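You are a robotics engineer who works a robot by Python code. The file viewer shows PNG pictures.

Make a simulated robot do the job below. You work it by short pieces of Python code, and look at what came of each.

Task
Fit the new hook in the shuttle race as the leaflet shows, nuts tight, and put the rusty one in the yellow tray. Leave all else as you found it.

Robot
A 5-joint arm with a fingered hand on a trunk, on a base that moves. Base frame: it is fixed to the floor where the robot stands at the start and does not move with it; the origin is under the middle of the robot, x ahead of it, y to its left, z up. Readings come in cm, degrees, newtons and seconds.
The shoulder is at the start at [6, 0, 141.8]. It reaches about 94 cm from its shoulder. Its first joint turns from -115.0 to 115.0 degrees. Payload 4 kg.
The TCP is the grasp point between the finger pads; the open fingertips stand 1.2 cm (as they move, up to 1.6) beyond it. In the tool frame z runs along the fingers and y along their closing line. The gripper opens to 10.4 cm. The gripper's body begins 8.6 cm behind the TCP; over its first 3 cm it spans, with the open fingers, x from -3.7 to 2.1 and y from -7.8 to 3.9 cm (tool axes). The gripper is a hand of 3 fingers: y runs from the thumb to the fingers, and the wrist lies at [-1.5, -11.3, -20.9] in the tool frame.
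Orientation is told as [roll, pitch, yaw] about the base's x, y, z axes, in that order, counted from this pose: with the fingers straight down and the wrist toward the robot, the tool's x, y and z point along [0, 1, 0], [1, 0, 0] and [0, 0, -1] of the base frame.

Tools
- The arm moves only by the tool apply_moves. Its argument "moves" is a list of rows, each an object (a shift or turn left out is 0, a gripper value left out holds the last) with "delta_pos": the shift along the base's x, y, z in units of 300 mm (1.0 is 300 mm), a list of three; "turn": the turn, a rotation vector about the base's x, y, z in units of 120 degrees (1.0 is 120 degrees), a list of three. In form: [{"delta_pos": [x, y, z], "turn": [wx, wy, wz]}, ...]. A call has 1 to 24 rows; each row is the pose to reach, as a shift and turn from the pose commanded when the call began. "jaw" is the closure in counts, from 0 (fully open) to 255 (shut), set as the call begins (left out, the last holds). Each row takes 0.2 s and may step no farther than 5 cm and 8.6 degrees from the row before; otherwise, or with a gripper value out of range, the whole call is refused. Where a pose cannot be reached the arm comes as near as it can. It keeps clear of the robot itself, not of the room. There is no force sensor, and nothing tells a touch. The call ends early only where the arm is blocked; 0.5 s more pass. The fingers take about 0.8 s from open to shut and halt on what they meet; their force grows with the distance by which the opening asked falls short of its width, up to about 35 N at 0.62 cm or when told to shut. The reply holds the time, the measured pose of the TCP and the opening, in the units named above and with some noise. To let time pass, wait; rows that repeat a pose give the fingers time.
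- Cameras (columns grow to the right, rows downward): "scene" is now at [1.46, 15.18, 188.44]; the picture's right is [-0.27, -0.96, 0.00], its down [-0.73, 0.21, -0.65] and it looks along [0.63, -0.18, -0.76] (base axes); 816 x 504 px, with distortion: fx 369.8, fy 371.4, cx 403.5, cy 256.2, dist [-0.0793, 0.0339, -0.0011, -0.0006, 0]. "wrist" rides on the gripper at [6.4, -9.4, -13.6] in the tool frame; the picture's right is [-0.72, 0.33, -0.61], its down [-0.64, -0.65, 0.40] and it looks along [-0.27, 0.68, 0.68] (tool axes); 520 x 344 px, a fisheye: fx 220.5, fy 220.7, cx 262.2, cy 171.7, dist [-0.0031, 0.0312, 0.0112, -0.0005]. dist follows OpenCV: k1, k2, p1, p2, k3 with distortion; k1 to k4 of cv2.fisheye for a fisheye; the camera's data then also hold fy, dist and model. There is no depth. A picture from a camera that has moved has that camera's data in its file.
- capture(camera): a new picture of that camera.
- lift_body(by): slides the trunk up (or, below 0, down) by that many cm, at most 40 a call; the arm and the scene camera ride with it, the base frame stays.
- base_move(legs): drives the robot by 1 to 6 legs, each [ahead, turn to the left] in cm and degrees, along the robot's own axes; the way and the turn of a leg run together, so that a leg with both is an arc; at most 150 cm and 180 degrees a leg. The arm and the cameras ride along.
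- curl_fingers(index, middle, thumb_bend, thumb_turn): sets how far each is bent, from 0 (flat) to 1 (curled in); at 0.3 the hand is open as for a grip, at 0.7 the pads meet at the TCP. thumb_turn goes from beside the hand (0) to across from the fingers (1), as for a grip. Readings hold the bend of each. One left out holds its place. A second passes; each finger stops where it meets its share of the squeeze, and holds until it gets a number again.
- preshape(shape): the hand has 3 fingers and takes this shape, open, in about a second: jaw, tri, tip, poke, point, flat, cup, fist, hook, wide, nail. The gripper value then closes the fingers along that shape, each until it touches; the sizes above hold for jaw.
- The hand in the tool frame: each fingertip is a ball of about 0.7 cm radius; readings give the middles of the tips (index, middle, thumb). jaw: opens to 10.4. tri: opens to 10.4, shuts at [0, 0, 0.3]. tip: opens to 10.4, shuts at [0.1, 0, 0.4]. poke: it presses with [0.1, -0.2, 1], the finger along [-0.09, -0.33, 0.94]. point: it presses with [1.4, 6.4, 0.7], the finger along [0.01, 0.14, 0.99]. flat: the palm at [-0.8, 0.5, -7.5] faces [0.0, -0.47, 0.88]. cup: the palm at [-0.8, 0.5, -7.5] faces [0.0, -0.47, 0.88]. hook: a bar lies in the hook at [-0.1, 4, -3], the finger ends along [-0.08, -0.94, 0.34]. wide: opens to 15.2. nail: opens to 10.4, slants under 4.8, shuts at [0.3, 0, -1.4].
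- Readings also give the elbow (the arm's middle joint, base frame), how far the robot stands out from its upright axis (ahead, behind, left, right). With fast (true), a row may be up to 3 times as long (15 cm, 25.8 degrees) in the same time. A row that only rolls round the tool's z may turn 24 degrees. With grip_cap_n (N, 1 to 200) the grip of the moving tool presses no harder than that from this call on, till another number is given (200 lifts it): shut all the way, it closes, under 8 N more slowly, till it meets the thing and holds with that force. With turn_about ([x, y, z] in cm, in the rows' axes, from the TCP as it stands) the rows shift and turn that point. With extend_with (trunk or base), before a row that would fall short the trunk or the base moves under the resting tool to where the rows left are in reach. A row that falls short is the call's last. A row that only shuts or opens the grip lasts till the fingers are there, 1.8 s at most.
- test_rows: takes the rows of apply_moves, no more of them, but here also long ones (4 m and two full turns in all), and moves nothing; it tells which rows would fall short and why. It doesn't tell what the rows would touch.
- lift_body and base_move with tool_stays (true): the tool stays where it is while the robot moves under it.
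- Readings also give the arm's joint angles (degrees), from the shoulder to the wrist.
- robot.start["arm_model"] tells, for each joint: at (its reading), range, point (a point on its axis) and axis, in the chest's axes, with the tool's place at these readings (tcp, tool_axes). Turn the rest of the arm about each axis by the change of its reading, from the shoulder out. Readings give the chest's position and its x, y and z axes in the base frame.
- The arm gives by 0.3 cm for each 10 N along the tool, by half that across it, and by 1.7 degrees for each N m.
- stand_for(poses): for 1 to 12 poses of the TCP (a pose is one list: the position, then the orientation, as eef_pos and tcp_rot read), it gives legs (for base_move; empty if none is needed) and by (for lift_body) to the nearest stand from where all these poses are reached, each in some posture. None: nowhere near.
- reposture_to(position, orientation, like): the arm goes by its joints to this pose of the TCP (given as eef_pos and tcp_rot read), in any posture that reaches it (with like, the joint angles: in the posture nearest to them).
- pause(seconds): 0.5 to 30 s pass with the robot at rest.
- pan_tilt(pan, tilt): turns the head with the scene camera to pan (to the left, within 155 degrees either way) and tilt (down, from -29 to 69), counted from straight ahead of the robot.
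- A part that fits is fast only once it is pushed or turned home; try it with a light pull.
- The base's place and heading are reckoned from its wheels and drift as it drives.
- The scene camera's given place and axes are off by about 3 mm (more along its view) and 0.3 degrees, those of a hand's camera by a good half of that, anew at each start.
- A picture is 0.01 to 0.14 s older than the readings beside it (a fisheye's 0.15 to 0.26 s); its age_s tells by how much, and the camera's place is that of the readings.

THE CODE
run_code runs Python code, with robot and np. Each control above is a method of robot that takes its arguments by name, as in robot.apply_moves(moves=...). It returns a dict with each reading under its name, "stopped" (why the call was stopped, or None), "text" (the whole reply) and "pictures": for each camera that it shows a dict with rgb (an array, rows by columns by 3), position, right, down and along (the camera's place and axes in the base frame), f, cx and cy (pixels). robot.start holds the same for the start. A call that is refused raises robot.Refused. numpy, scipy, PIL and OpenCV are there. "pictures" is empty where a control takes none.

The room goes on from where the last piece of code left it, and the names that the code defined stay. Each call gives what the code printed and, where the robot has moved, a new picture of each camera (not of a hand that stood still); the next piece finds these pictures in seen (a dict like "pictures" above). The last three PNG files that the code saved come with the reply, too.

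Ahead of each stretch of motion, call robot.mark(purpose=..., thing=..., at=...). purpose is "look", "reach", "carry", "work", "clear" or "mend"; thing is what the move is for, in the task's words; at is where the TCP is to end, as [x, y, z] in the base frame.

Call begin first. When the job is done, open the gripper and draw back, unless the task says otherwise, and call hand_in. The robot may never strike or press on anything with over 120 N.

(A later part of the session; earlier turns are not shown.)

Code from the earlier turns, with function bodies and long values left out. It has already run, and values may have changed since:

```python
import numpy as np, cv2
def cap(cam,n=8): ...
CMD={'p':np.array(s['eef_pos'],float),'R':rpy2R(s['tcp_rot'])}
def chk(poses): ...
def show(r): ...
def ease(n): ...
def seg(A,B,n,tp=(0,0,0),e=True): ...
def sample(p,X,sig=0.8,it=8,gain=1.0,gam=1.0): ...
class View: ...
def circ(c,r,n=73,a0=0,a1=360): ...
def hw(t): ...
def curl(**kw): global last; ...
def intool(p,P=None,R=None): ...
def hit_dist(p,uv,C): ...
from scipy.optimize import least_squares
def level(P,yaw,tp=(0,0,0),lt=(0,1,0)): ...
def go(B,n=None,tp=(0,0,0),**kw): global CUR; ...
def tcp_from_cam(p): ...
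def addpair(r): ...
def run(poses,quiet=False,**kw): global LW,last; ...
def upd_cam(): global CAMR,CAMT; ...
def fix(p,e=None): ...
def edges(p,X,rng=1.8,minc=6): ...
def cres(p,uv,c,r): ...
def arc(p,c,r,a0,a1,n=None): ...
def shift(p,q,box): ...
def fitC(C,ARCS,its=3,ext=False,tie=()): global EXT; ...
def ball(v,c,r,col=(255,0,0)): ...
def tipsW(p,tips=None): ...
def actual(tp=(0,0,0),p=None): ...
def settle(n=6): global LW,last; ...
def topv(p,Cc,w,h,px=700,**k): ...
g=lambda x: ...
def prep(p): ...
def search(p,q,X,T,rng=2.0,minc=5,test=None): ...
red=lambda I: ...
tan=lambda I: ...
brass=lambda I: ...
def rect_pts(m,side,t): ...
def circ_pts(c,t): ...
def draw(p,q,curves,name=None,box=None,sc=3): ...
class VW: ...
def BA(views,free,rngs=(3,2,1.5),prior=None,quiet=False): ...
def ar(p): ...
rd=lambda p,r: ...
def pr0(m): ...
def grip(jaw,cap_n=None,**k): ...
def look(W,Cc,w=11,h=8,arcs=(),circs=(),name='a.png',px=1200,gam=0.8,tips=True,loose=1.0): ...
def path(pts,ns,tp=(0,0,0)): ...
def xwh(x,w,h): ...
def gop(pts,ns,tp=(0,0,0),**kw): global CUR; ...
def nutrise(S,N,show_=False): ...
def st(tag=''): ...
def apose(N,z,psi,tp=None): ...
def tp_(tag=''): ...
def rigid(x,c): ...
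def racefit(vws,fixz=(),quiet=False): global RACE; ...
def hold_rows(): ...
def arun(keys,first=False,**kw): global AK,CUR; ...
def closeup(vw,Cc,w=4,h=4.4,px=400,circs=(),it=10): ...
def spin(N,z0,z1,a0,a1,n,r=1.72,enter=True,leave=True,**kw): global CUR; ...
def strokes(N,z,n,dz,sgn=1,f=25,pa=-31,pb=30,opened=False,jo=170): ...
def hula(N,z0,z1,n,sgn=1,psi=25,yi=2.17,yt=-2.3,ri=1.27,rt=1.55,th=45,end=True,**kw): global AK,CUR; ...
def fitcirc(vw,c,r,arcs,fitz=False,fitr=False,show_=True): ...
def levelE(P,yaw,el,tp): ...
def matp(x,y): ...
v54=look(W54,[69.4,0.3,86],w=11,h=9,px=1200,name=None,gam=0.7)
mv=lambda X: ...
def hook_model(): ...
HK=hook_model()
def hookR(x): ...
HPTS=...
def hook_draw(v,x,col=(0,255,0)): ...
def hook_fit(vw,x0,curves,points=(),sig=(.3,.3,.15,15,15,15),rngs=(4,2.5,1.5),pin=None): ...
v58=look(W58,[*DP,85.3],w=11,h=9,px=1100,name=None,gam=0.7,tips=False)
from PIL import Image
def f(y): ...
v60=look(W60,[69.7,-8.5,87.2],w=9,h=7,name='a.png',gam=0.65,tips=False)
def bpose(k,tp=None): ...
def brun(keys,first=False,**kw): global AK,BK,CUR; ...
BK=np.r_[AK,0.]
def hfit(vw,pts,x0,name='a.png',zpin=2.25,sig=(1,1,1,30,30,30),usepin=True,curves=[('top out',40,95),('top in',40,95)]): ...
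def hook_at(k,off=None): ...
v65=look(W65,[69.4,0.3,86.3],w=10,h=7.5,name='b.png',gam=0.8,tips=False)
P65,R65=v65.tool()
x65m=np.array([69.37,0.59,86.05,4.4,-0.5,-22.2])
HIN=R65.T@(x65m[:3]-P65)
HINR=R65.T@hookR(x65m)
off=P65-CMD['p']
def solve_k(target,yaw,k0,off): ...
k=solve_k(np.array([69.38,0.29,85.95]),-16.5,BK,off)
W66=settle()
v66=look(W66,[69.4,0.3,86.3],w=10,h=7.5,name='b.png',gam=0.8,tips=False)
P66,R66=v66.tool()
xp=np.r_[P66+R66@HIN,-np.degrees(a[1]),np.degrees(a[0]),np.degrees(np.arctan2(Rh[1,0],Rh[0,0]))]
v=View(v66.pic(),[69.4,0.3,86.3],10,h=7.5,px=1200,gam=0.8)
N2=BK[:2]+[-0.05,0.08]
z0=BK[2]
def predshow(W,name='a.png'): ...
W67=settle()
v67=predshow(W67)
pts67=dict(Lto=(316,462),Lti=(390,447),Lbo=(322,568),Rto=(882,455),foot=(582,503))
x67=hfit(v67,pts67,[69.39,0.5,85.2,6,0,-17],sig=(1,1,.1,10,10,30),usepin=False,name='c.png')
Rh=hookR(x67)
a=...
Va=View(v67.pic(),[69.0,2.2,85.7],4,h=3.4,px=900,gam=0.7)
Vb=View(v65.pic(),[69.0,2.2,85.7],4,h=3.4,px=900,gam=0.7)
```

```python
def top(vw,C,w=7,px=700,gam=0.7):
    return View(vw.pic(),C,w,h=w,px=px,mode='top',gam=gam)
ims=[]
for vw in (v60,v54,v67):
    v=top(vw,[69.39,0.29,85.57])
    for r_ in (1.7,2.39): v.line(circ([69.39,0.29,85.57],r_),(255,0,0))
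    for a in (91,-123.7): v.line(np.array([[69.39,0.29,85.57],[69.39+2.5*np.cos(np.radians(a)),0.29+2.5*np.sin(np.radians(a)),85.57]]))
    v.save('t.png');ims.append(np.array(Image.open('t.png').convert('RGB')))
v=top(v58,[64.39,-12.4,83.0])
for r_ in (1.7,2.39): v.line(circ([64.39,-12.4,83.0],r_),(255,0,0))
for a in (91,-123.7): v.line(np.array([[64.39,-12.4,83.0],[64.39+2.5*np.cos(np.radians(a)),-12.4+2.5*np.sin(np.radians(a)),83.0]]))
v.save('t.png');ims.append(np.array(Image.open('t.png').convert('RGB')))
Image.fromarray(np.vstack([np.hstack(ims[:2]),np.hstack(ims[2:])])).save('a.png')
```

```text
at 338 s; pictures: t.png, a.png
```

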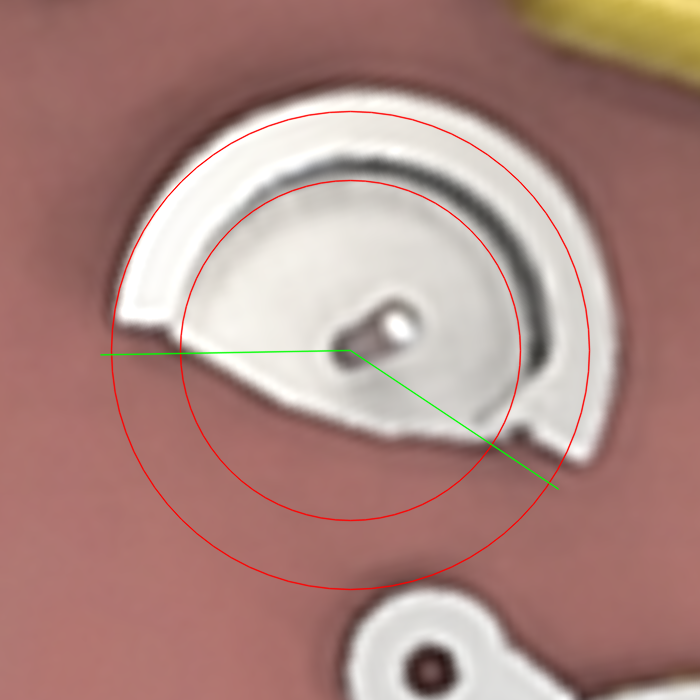

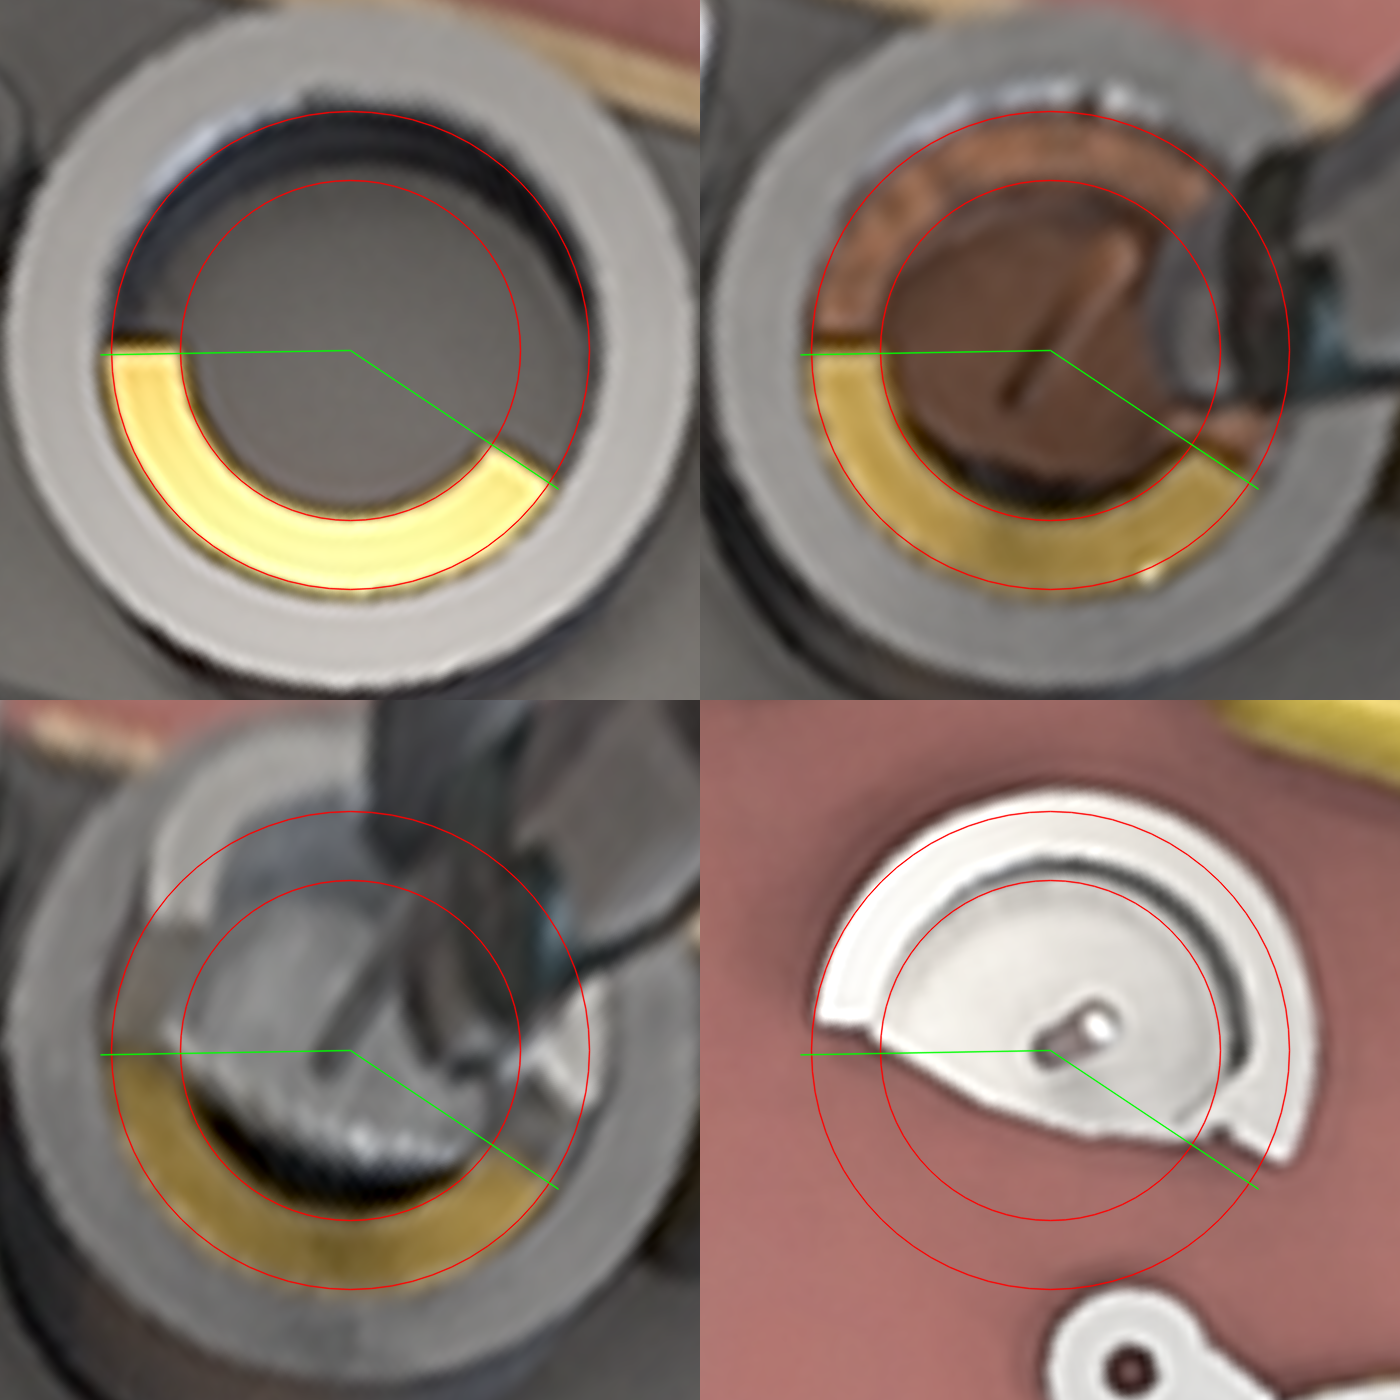

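```python
robot.mark(purpose="work",thing="new hook",at=[69.15,-0.08,87.2])
z1=BK[2];N3=BK[:2]+[0.12,-0.22]
brun([(BK[:2]+[0.03,-0.05],z1+0.10,BK[3],BK[4],1),(N3,z1+0.10,BK[3]-1,BK[4],2),(N3,z1-0.30,BK[3]-1,BK[4],2)])
Rh=hookR(x67);P67,R67=v67.tool();HIN=R67.T@(x67[:3]-P67);HINR=R67.T@Rh
W68=settle();tp_();v68=predshow(W68)
```

```text
t 339.7 stopped None pos [69.15, -0.12, 87.51] rot [-10.9, -6.5, 11.7] open 0.04 tips [[0.12, 0.9, 0.39], [-0.86, -0.42, -5.36], [0.03, -0.7, 0.35]] bend [0.68, 0.97, 0.7, 1.0] q [0.7, 46.6, 0.0, 119.6, 0.0, -30.8, -15.5]
  cmd [69.17 -0.09 87.37] [-10.74  -6.52  11.57] err [-0.02 -0.03  0.14] [-0.16 -0.01  0.11]
  by camera [69.17 -0.22 87.43] err [ 0.   -0.13  0.06] [-0.23  0.1   0.29]
 open 0.11 [[0.14, 0.78, 0.45], [0.03, -0.7, 0.35]] pos err [-0.01 -0.04  0.11] rot err [-0.16 -0.01  0.11]
tool [69.18 -0.12 87.44] [-10.93  -6.45  11.77] d [ 0.01  0.06 -0.   -0.   -0.02 -0.02] off cmd [ 0.01 -0.03  0.07] rms 0.22
[ 69.54   0.32  84.91   9.34   2.34 -15.6 ]
at 340 s; pictures: scene, wrist, b.png, a.png
```

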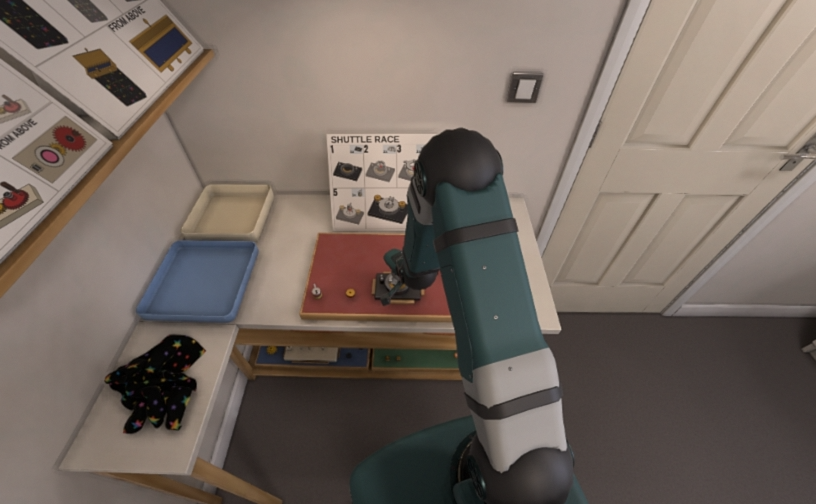

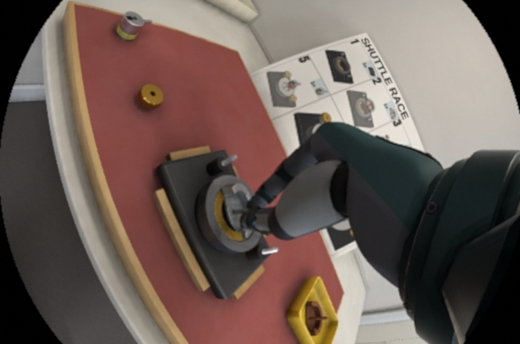

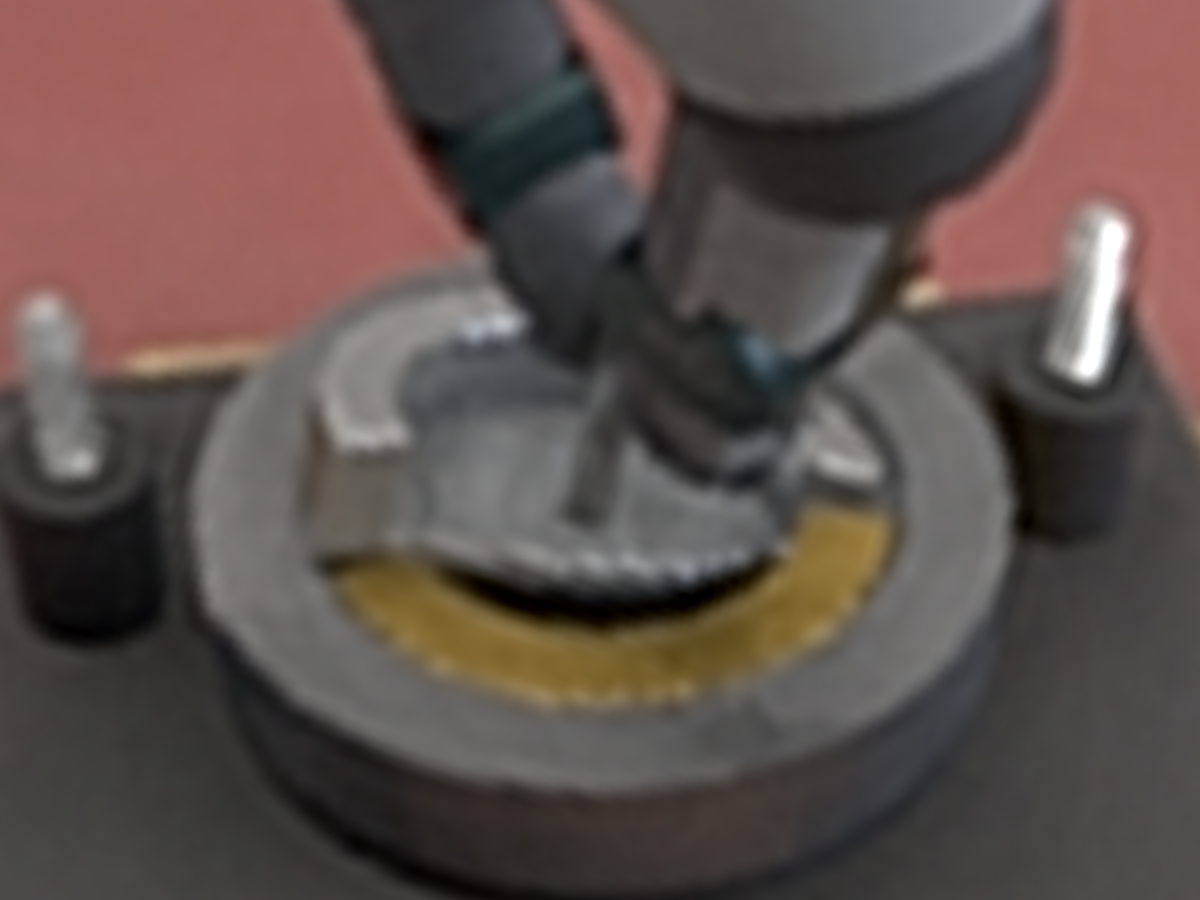

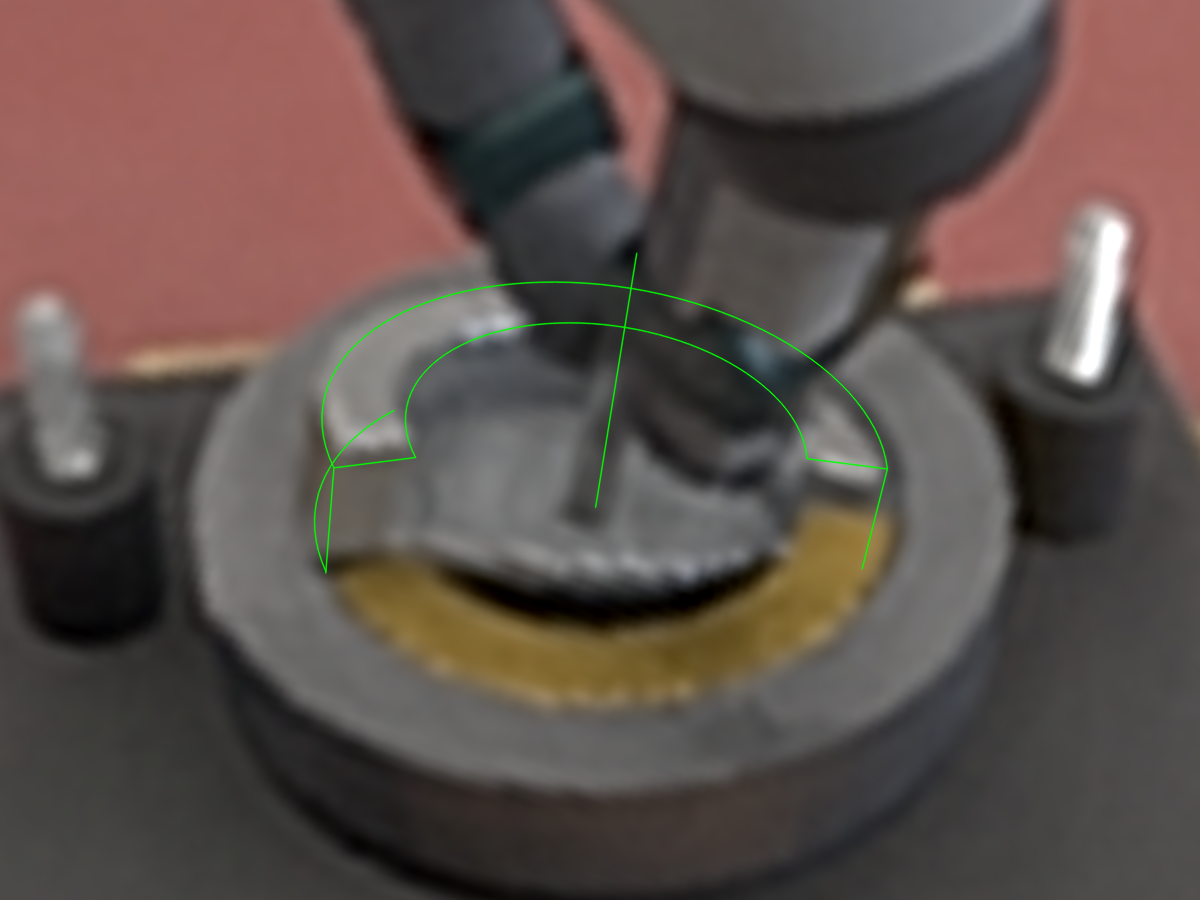

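```python
pts68=dict(Lto=(332,450),Lti=(410,447),Lbo=(316,556),Rto=(882,482),foot=(587,512))
x68=hfit(v68,pts68,[69.45,0.4,85.0,12,2,-17],sig=(1,1,.1,10,10,30),usepin=False,name='c.png')
Rh=hookR(x68)
for n in ['Lbo','Rbo','Rto']:
    X=Rh@HPTS[n]+x68[:3];d=X[:2]-[69.39,0.29];print(n,X,np.hypot(*d),np.degrees(np.arctan2(d[1],d[0])))
for a in (90,60,30,0,-45,-90):
    X=Rh@HK['bot out'](np.array([a*1.]))[0][0]+x68[:3];print(a,X,np.hypot(*(X[:2]-[69.39,0.29])))
W68b=cap('wrist',16);v68b=look(W68b,[69.4,0.3,86.0],name=None)
ims=[]
for vw in (v65,v68b):
    v=View(vw.pic(),[69.2,1.7,85.57],3.5,h=3.5,px=700,mode='top',gam=0.7)
    for r_ in (1.7,2.48): v.line(circ([69.39,0.29,85.57],r_),(255,0,0))
    v.line(np.array([[69.39,0.29,85.57],[69.39+2.5*np.cos(np.radians(90)),0.29+2.5*np.sin(np.radians(90)),85.57]]))
    v.save('t.png');ims.append(np.array(Image.open('t.png').convert('RGB')))
Image.fromarray(np.hstack(ims)).save('a.png')
View(v68b.pic(),[69.4,0.3,85.6],6.5,h=4.5,px=1300,gam=0.7).save('t.png')
```

```text
hook [69.47, 0.45, 84.98, 13.48, 3.12, -15.89] +- [0.11, 0.06, 0.09, 1.72, 3.1, 2.03] med 0.12
hook [69.51, 0.49, 85.0, 14.73, 2.5, -13.6] +- [0.11, 0.05, 0.09, 1.41, 1.54, 1.72] med 0.41
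pinch [69.27 -0.09 87.03] in hook [-0.32 -0.12  2.1 ] axis in tool [-0.44  0.1  -0.89] lowest 84.4068109734247
Lbo [69.59  2.8  85.61] 2.518510638669297 85.43349996831807
Rbo [68.47 -1.6  84.5 ] 2.1040344877406407 -116.01601266376211
Rto [68.51 -1.88 85.55] 2.338108409212251 -111.99856742586582
90 [70.09  2.73 85.59] 2.541427775674809
60 [71.17  2.17 85.39] 2.5857400159284185
30 [71.81  1.15 85.1 ] 2.564391716038741
0 [71.83 -0.05 84.78] 2.462269423398225
-45 [70.74 -1.48 84.45] 2.2298605110014202
-90 [68.94 -1.77 84.46] 2.104618467829637
tool [69.18 -0.11 87.44] [-10.93  -6.45  11.78] d [ 0.01  0.06 -0.   -0.   -0.02 -0.02] off cmd [ 0.02 -0.03  0.07] rms 0.21
at 340 s; pictures: c.png, a.png, t.png
```

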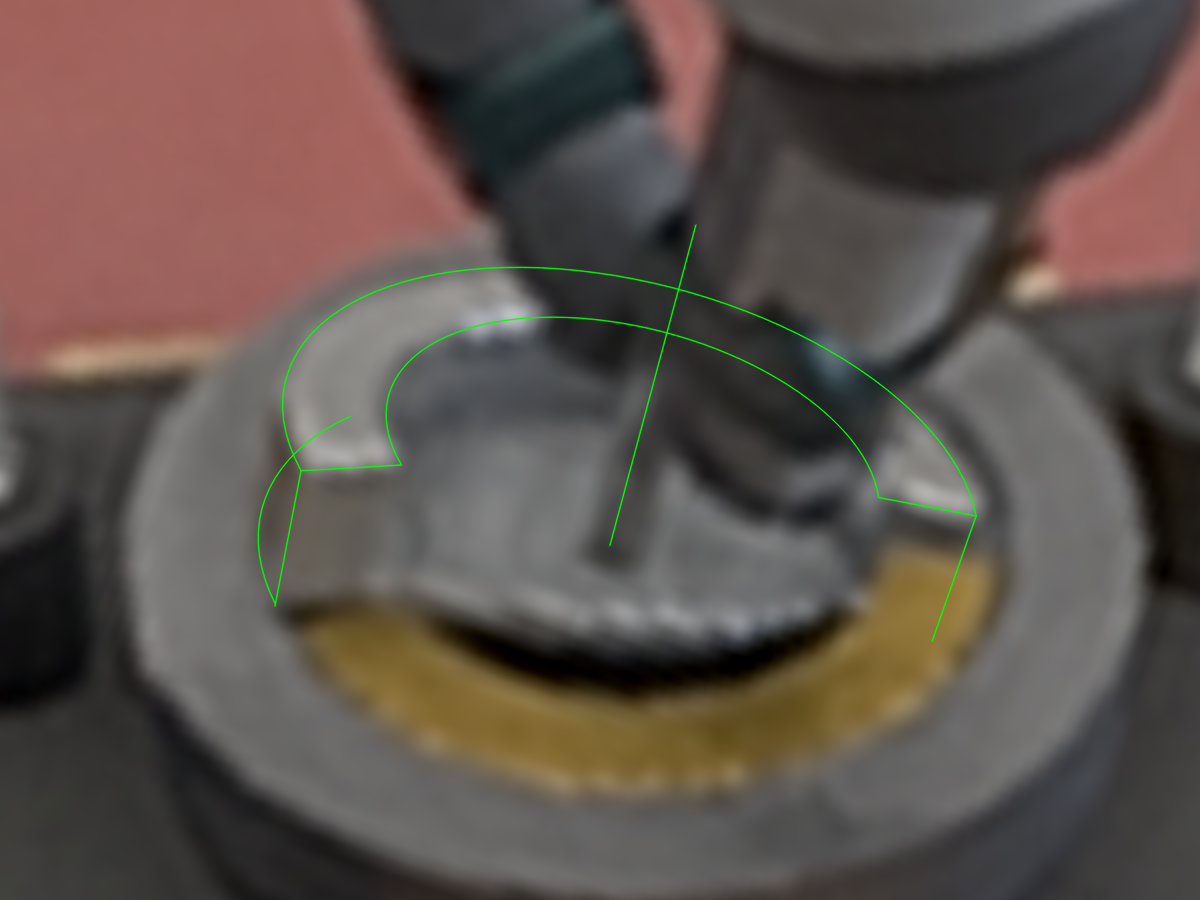

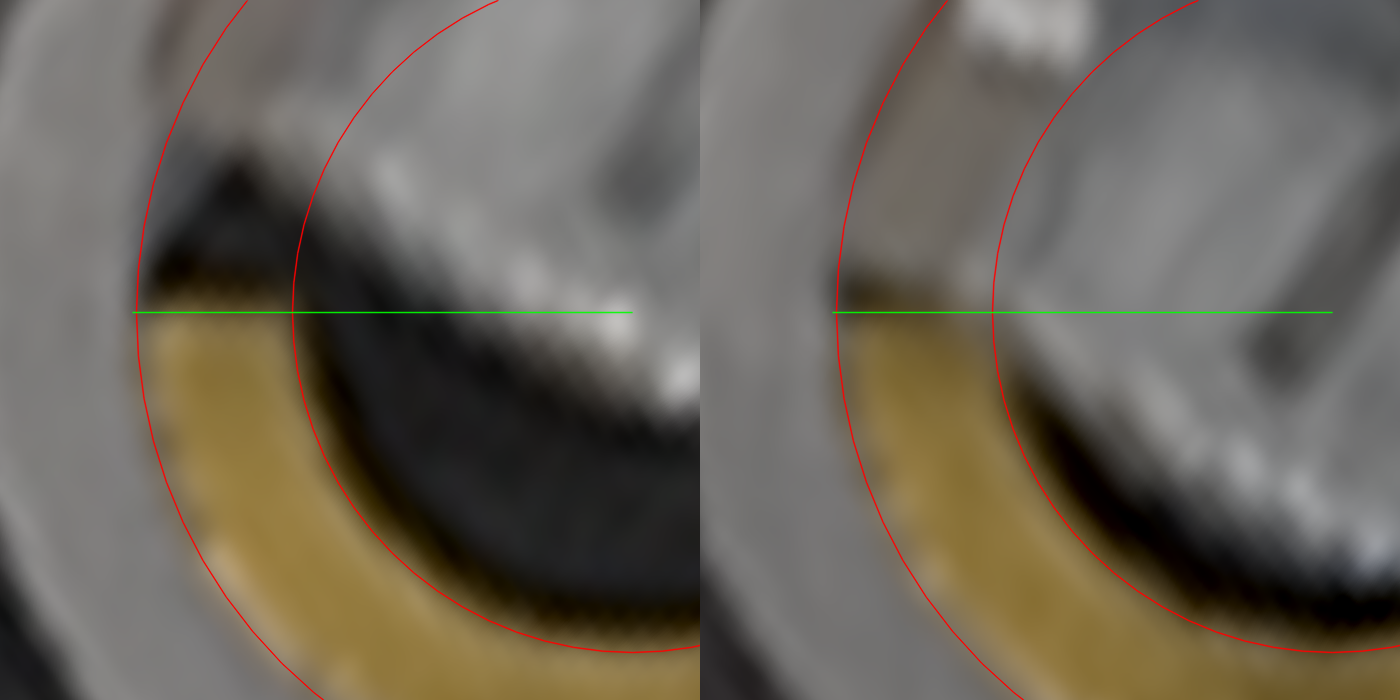

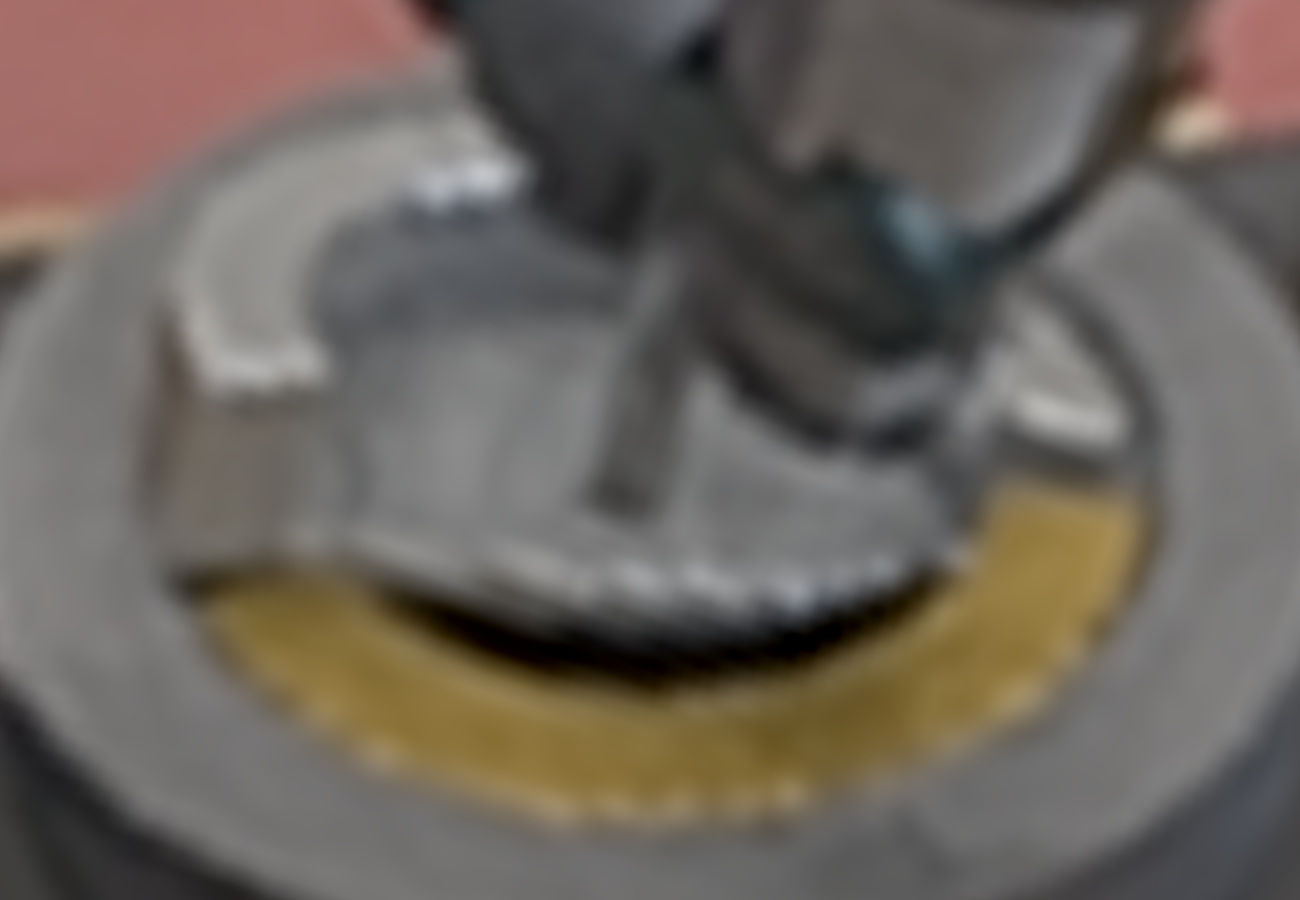

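```python
robot.mark(purpose="work",thing="new hook",at=[69.13,-0.05,87.35])
brun([(BK[:2]+[-0.04,0.0],BK[2]+0.03,BK[3]-6.5,BK[4],3)])
W69=settle(10);tp_()
v69=look(W69,[69.4,0.3,86.0],w=10,h=7.5,name='b.png',gam=0.8,tips=False)
def corner(vw,name='a.png'):
    v=View(vw.pic(),[69.3,0.3,85.57],6,h=6,px=1000,mode='top',gam=0.7)
    for r_ in (1.7,2.48): v.line(circ([69.39,0.29,85.57],r_),(255,0,0))
    for a in (90,-123.7): v.line(np.array([[69.39,0.29,85.57],[69.39+2.5*np.cos(np.radians(a)),0.29+2.5*np.sin(np.radians(a)),85.57]]))
    v.save(name)
corner(v69)
```

```text
t 341.3 stopped None pos [69.0, -0.18, 87.56] rot [-4.9, -6.8, 4.3] open 0.0 tips [[0.14, 0.78, 0.45], [-0.87, -0.3, -5.56], [-0.07, -0.6, 0.24]] bend [0.68, 0.98, 0.7, 1.0] q [1.4, 46.4, 0.0, 119.6, 0.0, -30.0, -7.1]
  cmd [69.13 -0.12 87.4 ] [-4.92 -6.61  4.4 ] err [-0.13 -0.06  0.16] [ 0.04 -0.19 -0.1 ]
  by camera [69.2  -0.18 87.34] err [ 0.06 -0.06 -0.06] [-0.02 -0.16 -0.  ]
 open 0.0 [[0.14, 0.78, 0.45], [-0.07, -0.6, 0.24]] pos err [-0.13 -0.06  0.17] rot err [ 0.03 -0.09 -0.1 ]
tool [69.13 -0.13 87.48] [-4.94 -6.73  4.34] d [ 0.03  0.05  0.02 -0.01 -0.01 -0.01] off cmd [-0.   -0.02  0.07] rms 0.18
at 342 s; pictures: scene, wrist, b.png, a.png
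```

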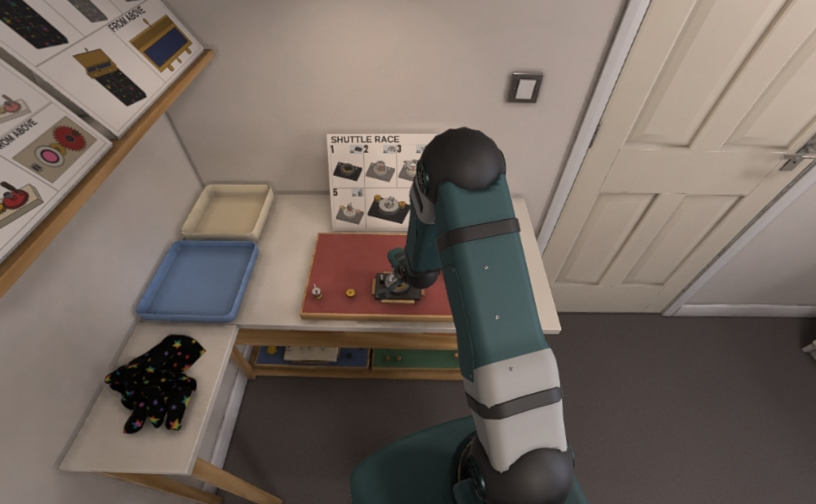

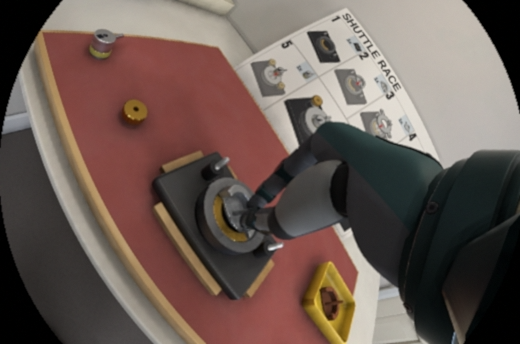

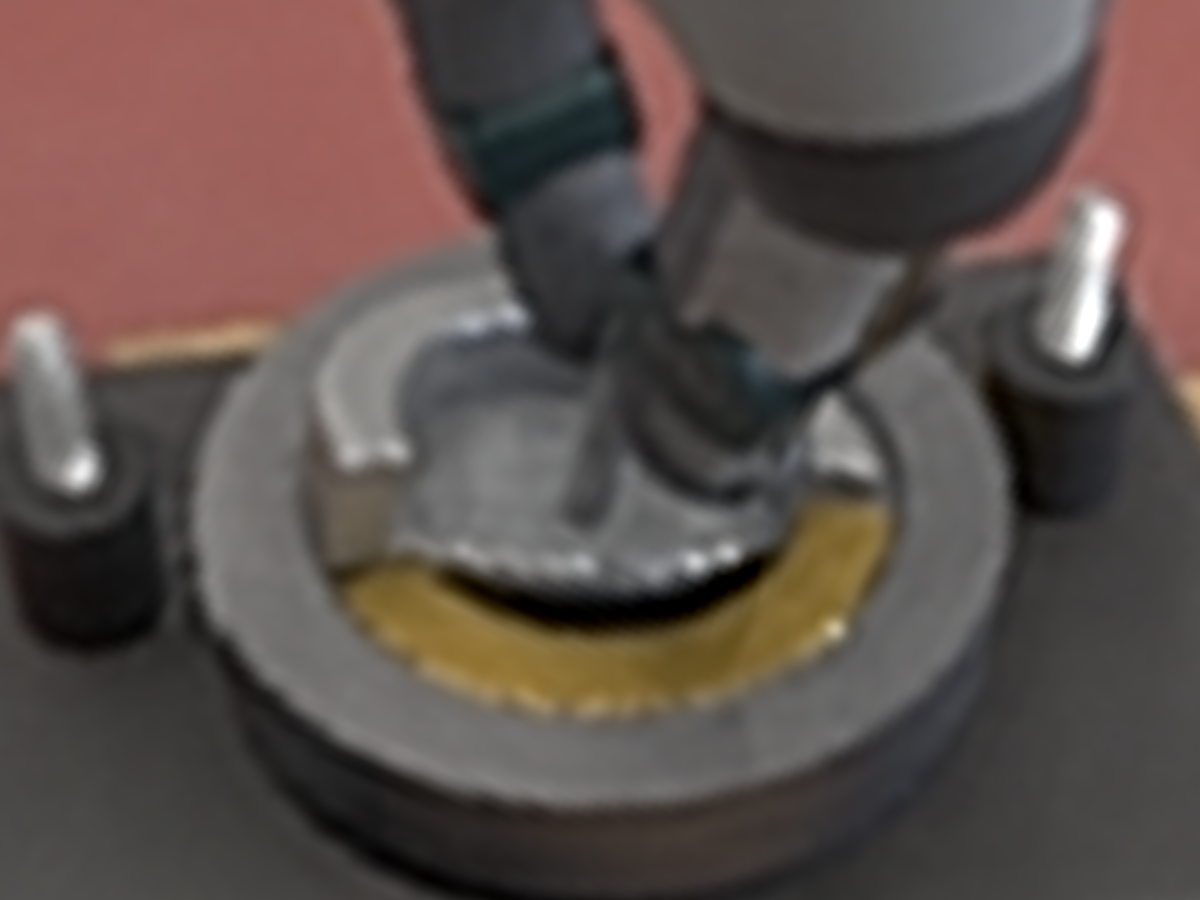

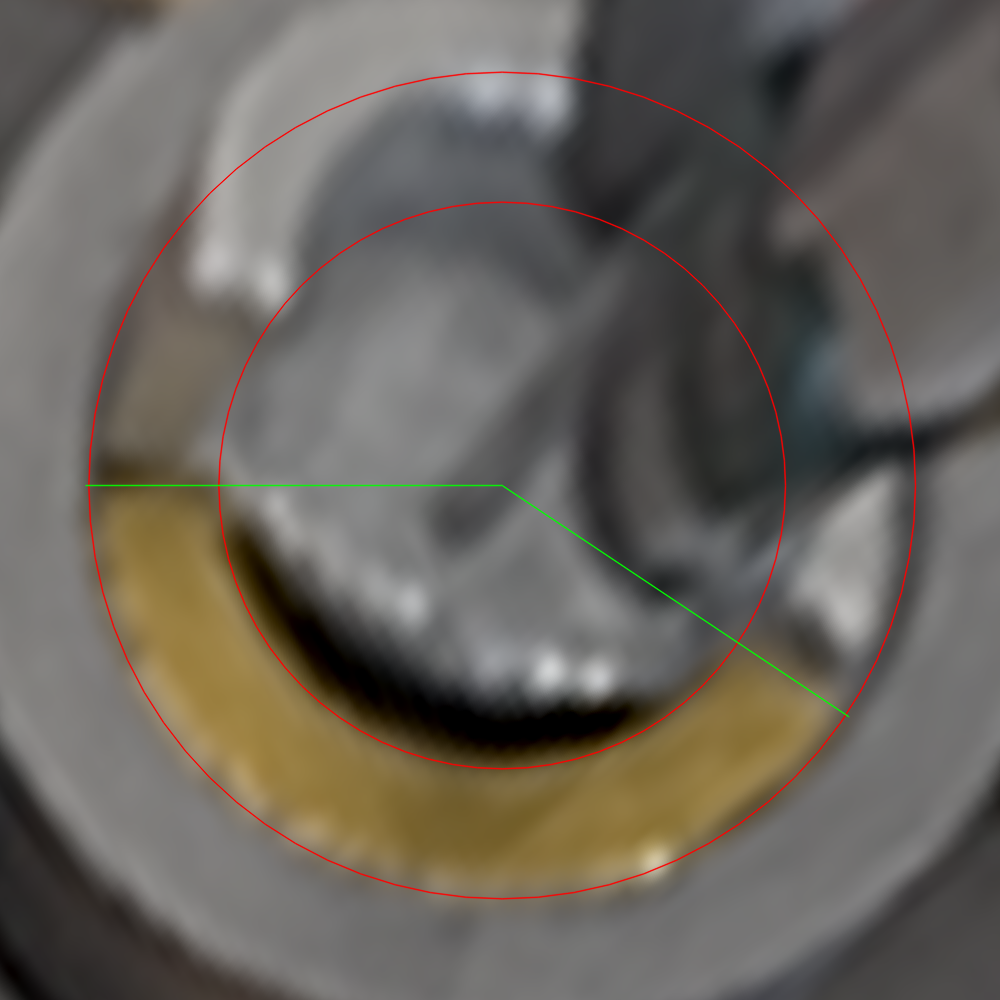

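```python
pts69=dict(Lto=(336,474),Lti=(414,464),Lbo=(326,570),Rto=(882,487),foot=(585,515))
x69=hfit(v69,pts69,[69.45,0.4,85.0,12,2,-17],sig=(1,1,.1,10,10,30),usepin=False,name='c.png')
Rh=hookR(x69)
for n in ['Lbo','Rbo','Rto']:
    X=Rh@HPTS[n]+x69[:3];d=X[:2]-[69.39,0.29];print(n,X,np.hypot(*d),np.degrees(np.arctan2(d[1],d[0])))
ims=[]
for vw in (v68b,v69,v54):
    v=View(vw.pic(),[69.2,1.7,85.57],3,h=3,px=500,mode='top',gam=0.7)
    for r_ in (1.7,2.48): v.line(circ([69.39,0.29,85.57],r_),(255,0,0))
    v.line(np.array([[69.39,0.29,85.57],[69.39,2.8,85.57]]))
    v.save('t.png');a=np.array(Image.open('t.png').convert('RGB'))
    v=View(vw.pic(),[68.6,-1.3,85.57],3,h=3,px=500,mode='top',gam=0.7)
    for r_ in (1.7,2.48): v.line(circ([69.39,0.29,85.57],r_),(255,0,0))
    v.line(np.array([[69.39,0.29,85.57],[69.39+2.5*np.cos(np.radians(-123.7)),0.29+2.5*np.sin(np.radians(-123.7)),85.57]]))
    v.save('t.png');ims.append(np.vstack([a,np.array(Image.open('t.png').convert('RGB'))]))
Image.fromarray(np.hstack(ims)).save('t.png')
```

```text
hook [69.43, 0.47, 84.96, 13.61, 0.45, -15.99] +- [0.11, 0.07, 0.1, 1.8, 3.19, 1.79] med 0.16
hook [69.5, 0.54, 84.98, 15.47, 0.18, -12.91] +- [0.11, 0.05, 0.1, 1.46, 1.92, 1.72] med 0.55
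pinch [69.26 -0.12 87.14] in hook [-0.23 -0.11  2.26] axis in tool [-0.35  0.1  -0.93] lowest 84.36046256594973
Lbo [69.54  2.84 85.62] 2.5562234915664326 86.71012187805482
Rbo [68.49 -1.55 84.4 ] 2.048734186109732 -116.0462315564716
Rto [68.49 -1.84 85.45] 2.312213147324762 -112.80572228371624
at 342 s; pictures: c.png, t.png
```

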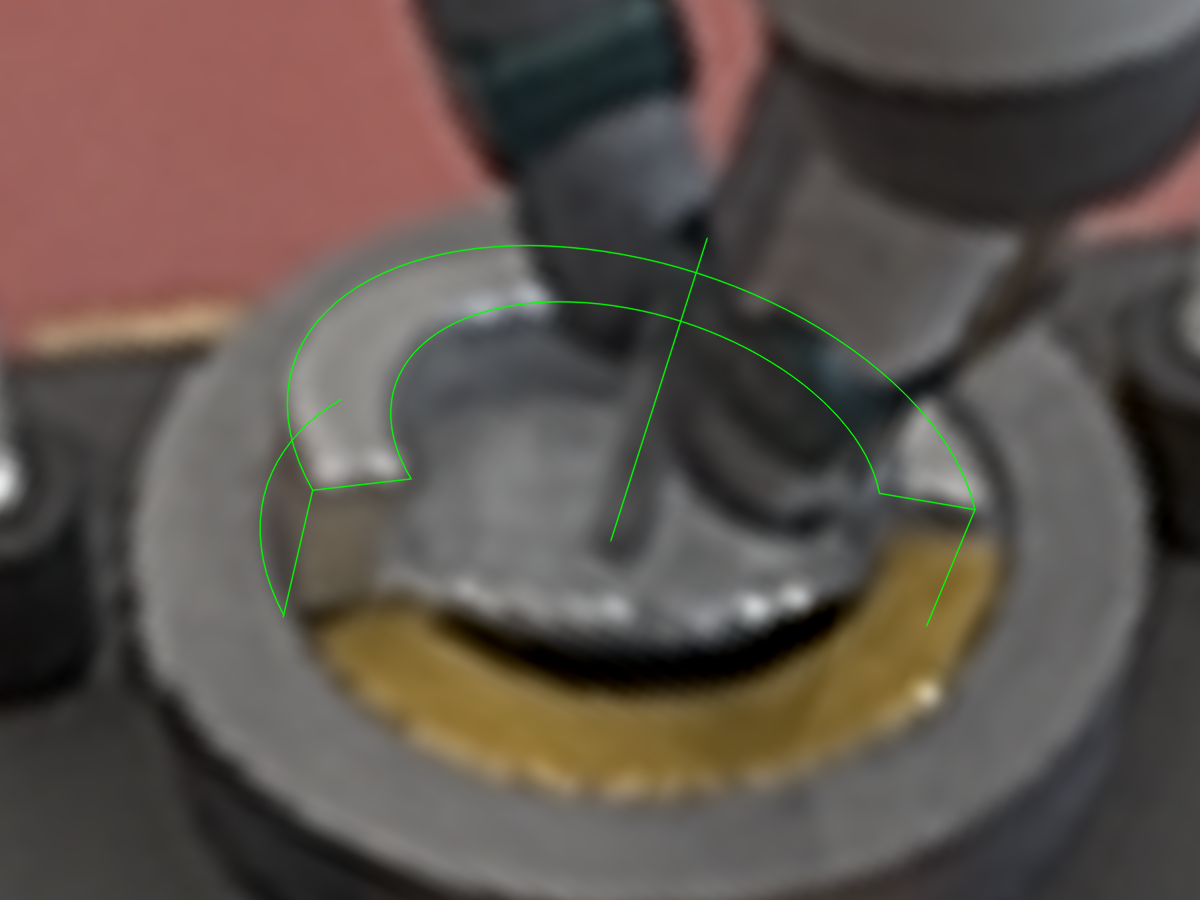

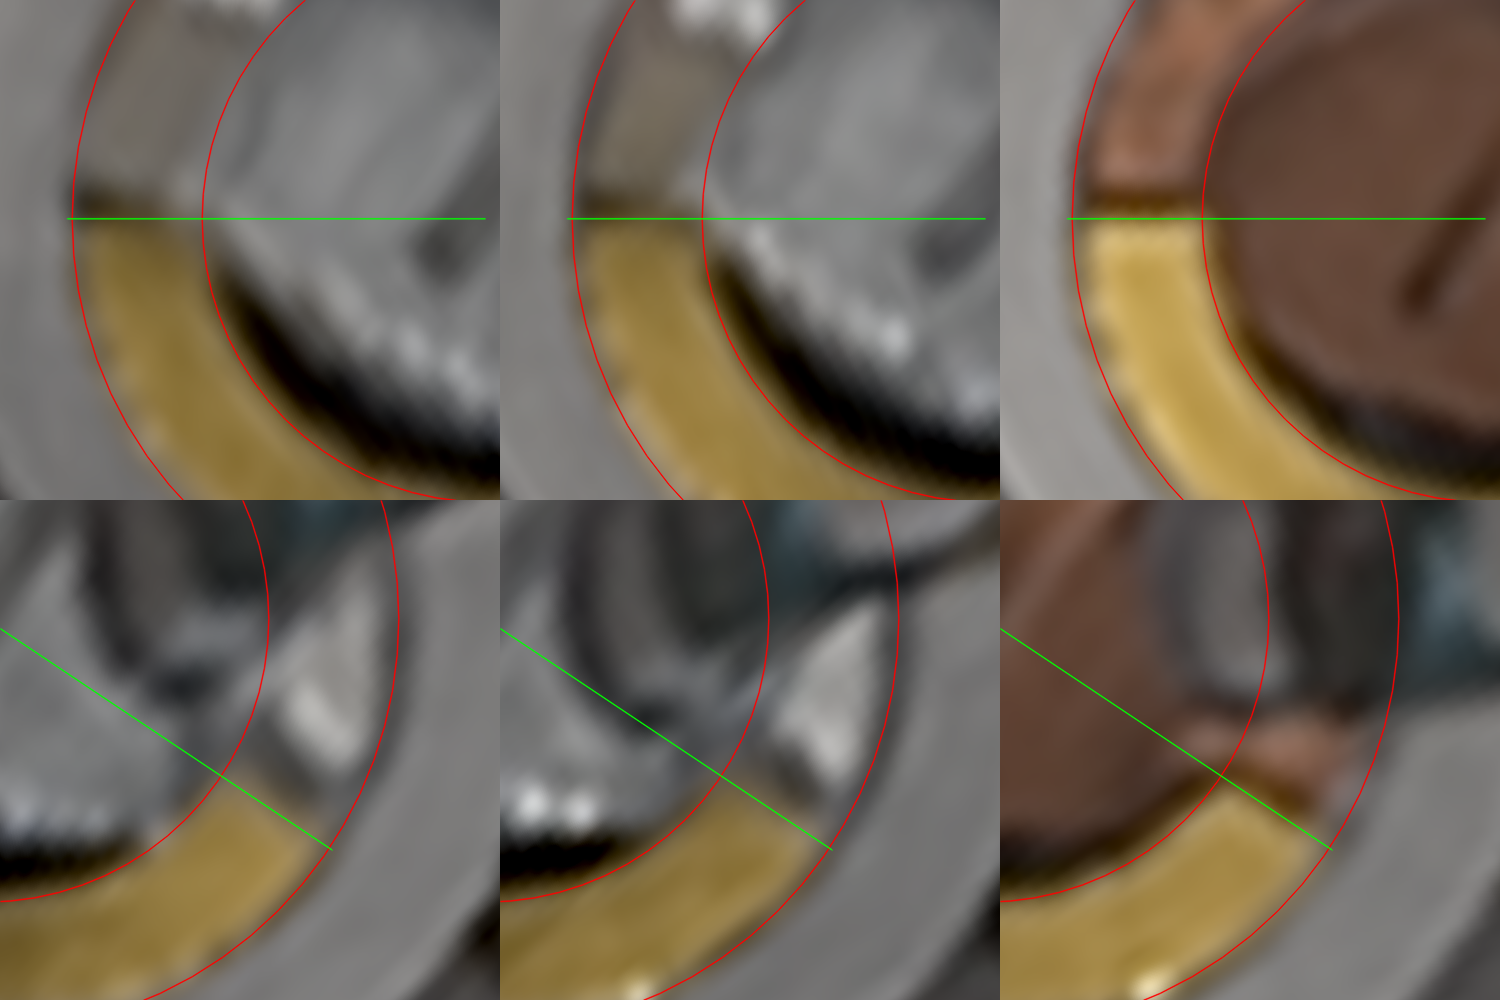

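```python
robot.mark(purpose="clear",thing="new hook",at=[69.13,-0.1,87.4])
grip(205)
W70=settle(10);tp_()
v70=look(W70,[69.4,0.3,86.0],w=10,h=7.5,name='b.png',gam=0.8,tips=False)
corner(v70)
```

```text
t 343.1 stopped None pos [69.01, -0.17, 87.55] rot [-4.9, -6.7, 4.3] open 1.82 tips [[-0.02, 1.85, 0.39], [-0.82, -0.45, -4.83], [-0.03, -1.81, 0.39]] bend [0.61, 0.94, 0.64, 1.0] q [1.3, 46.4, 0.0, 119.6, 0.0, -30.0, -7.1]
  cmd [69.13 -0.12 87.4 ] [-4.92 -6.61  4.4 ] err [-0.12 -0.05  0.15] [ 0.03 -0.09 -0.1 ]
  by camera [69.19 -0.17 87.33] err [ 0.06 -0.05 -0.07] [-0.03 -0.14  0.  ]
 open 1.83 [[0.0, 1.7, 0.43], [-0.03, -1.81, 0.39]] pos err [-0.12 -0.05  0.15] rot err [ 0.03 -0.09 -0.1 ]
tool [69.14 -0.13 87.45] [-4.93 -6.73  4.33] d [ 0.03  0.04  0.01 -0.   -0.   -0.02] off cmd [ 0.01 -0.01  0.05] rms 0.15
at 344 s; pictures: scene, wrist, b.png, a.png
```

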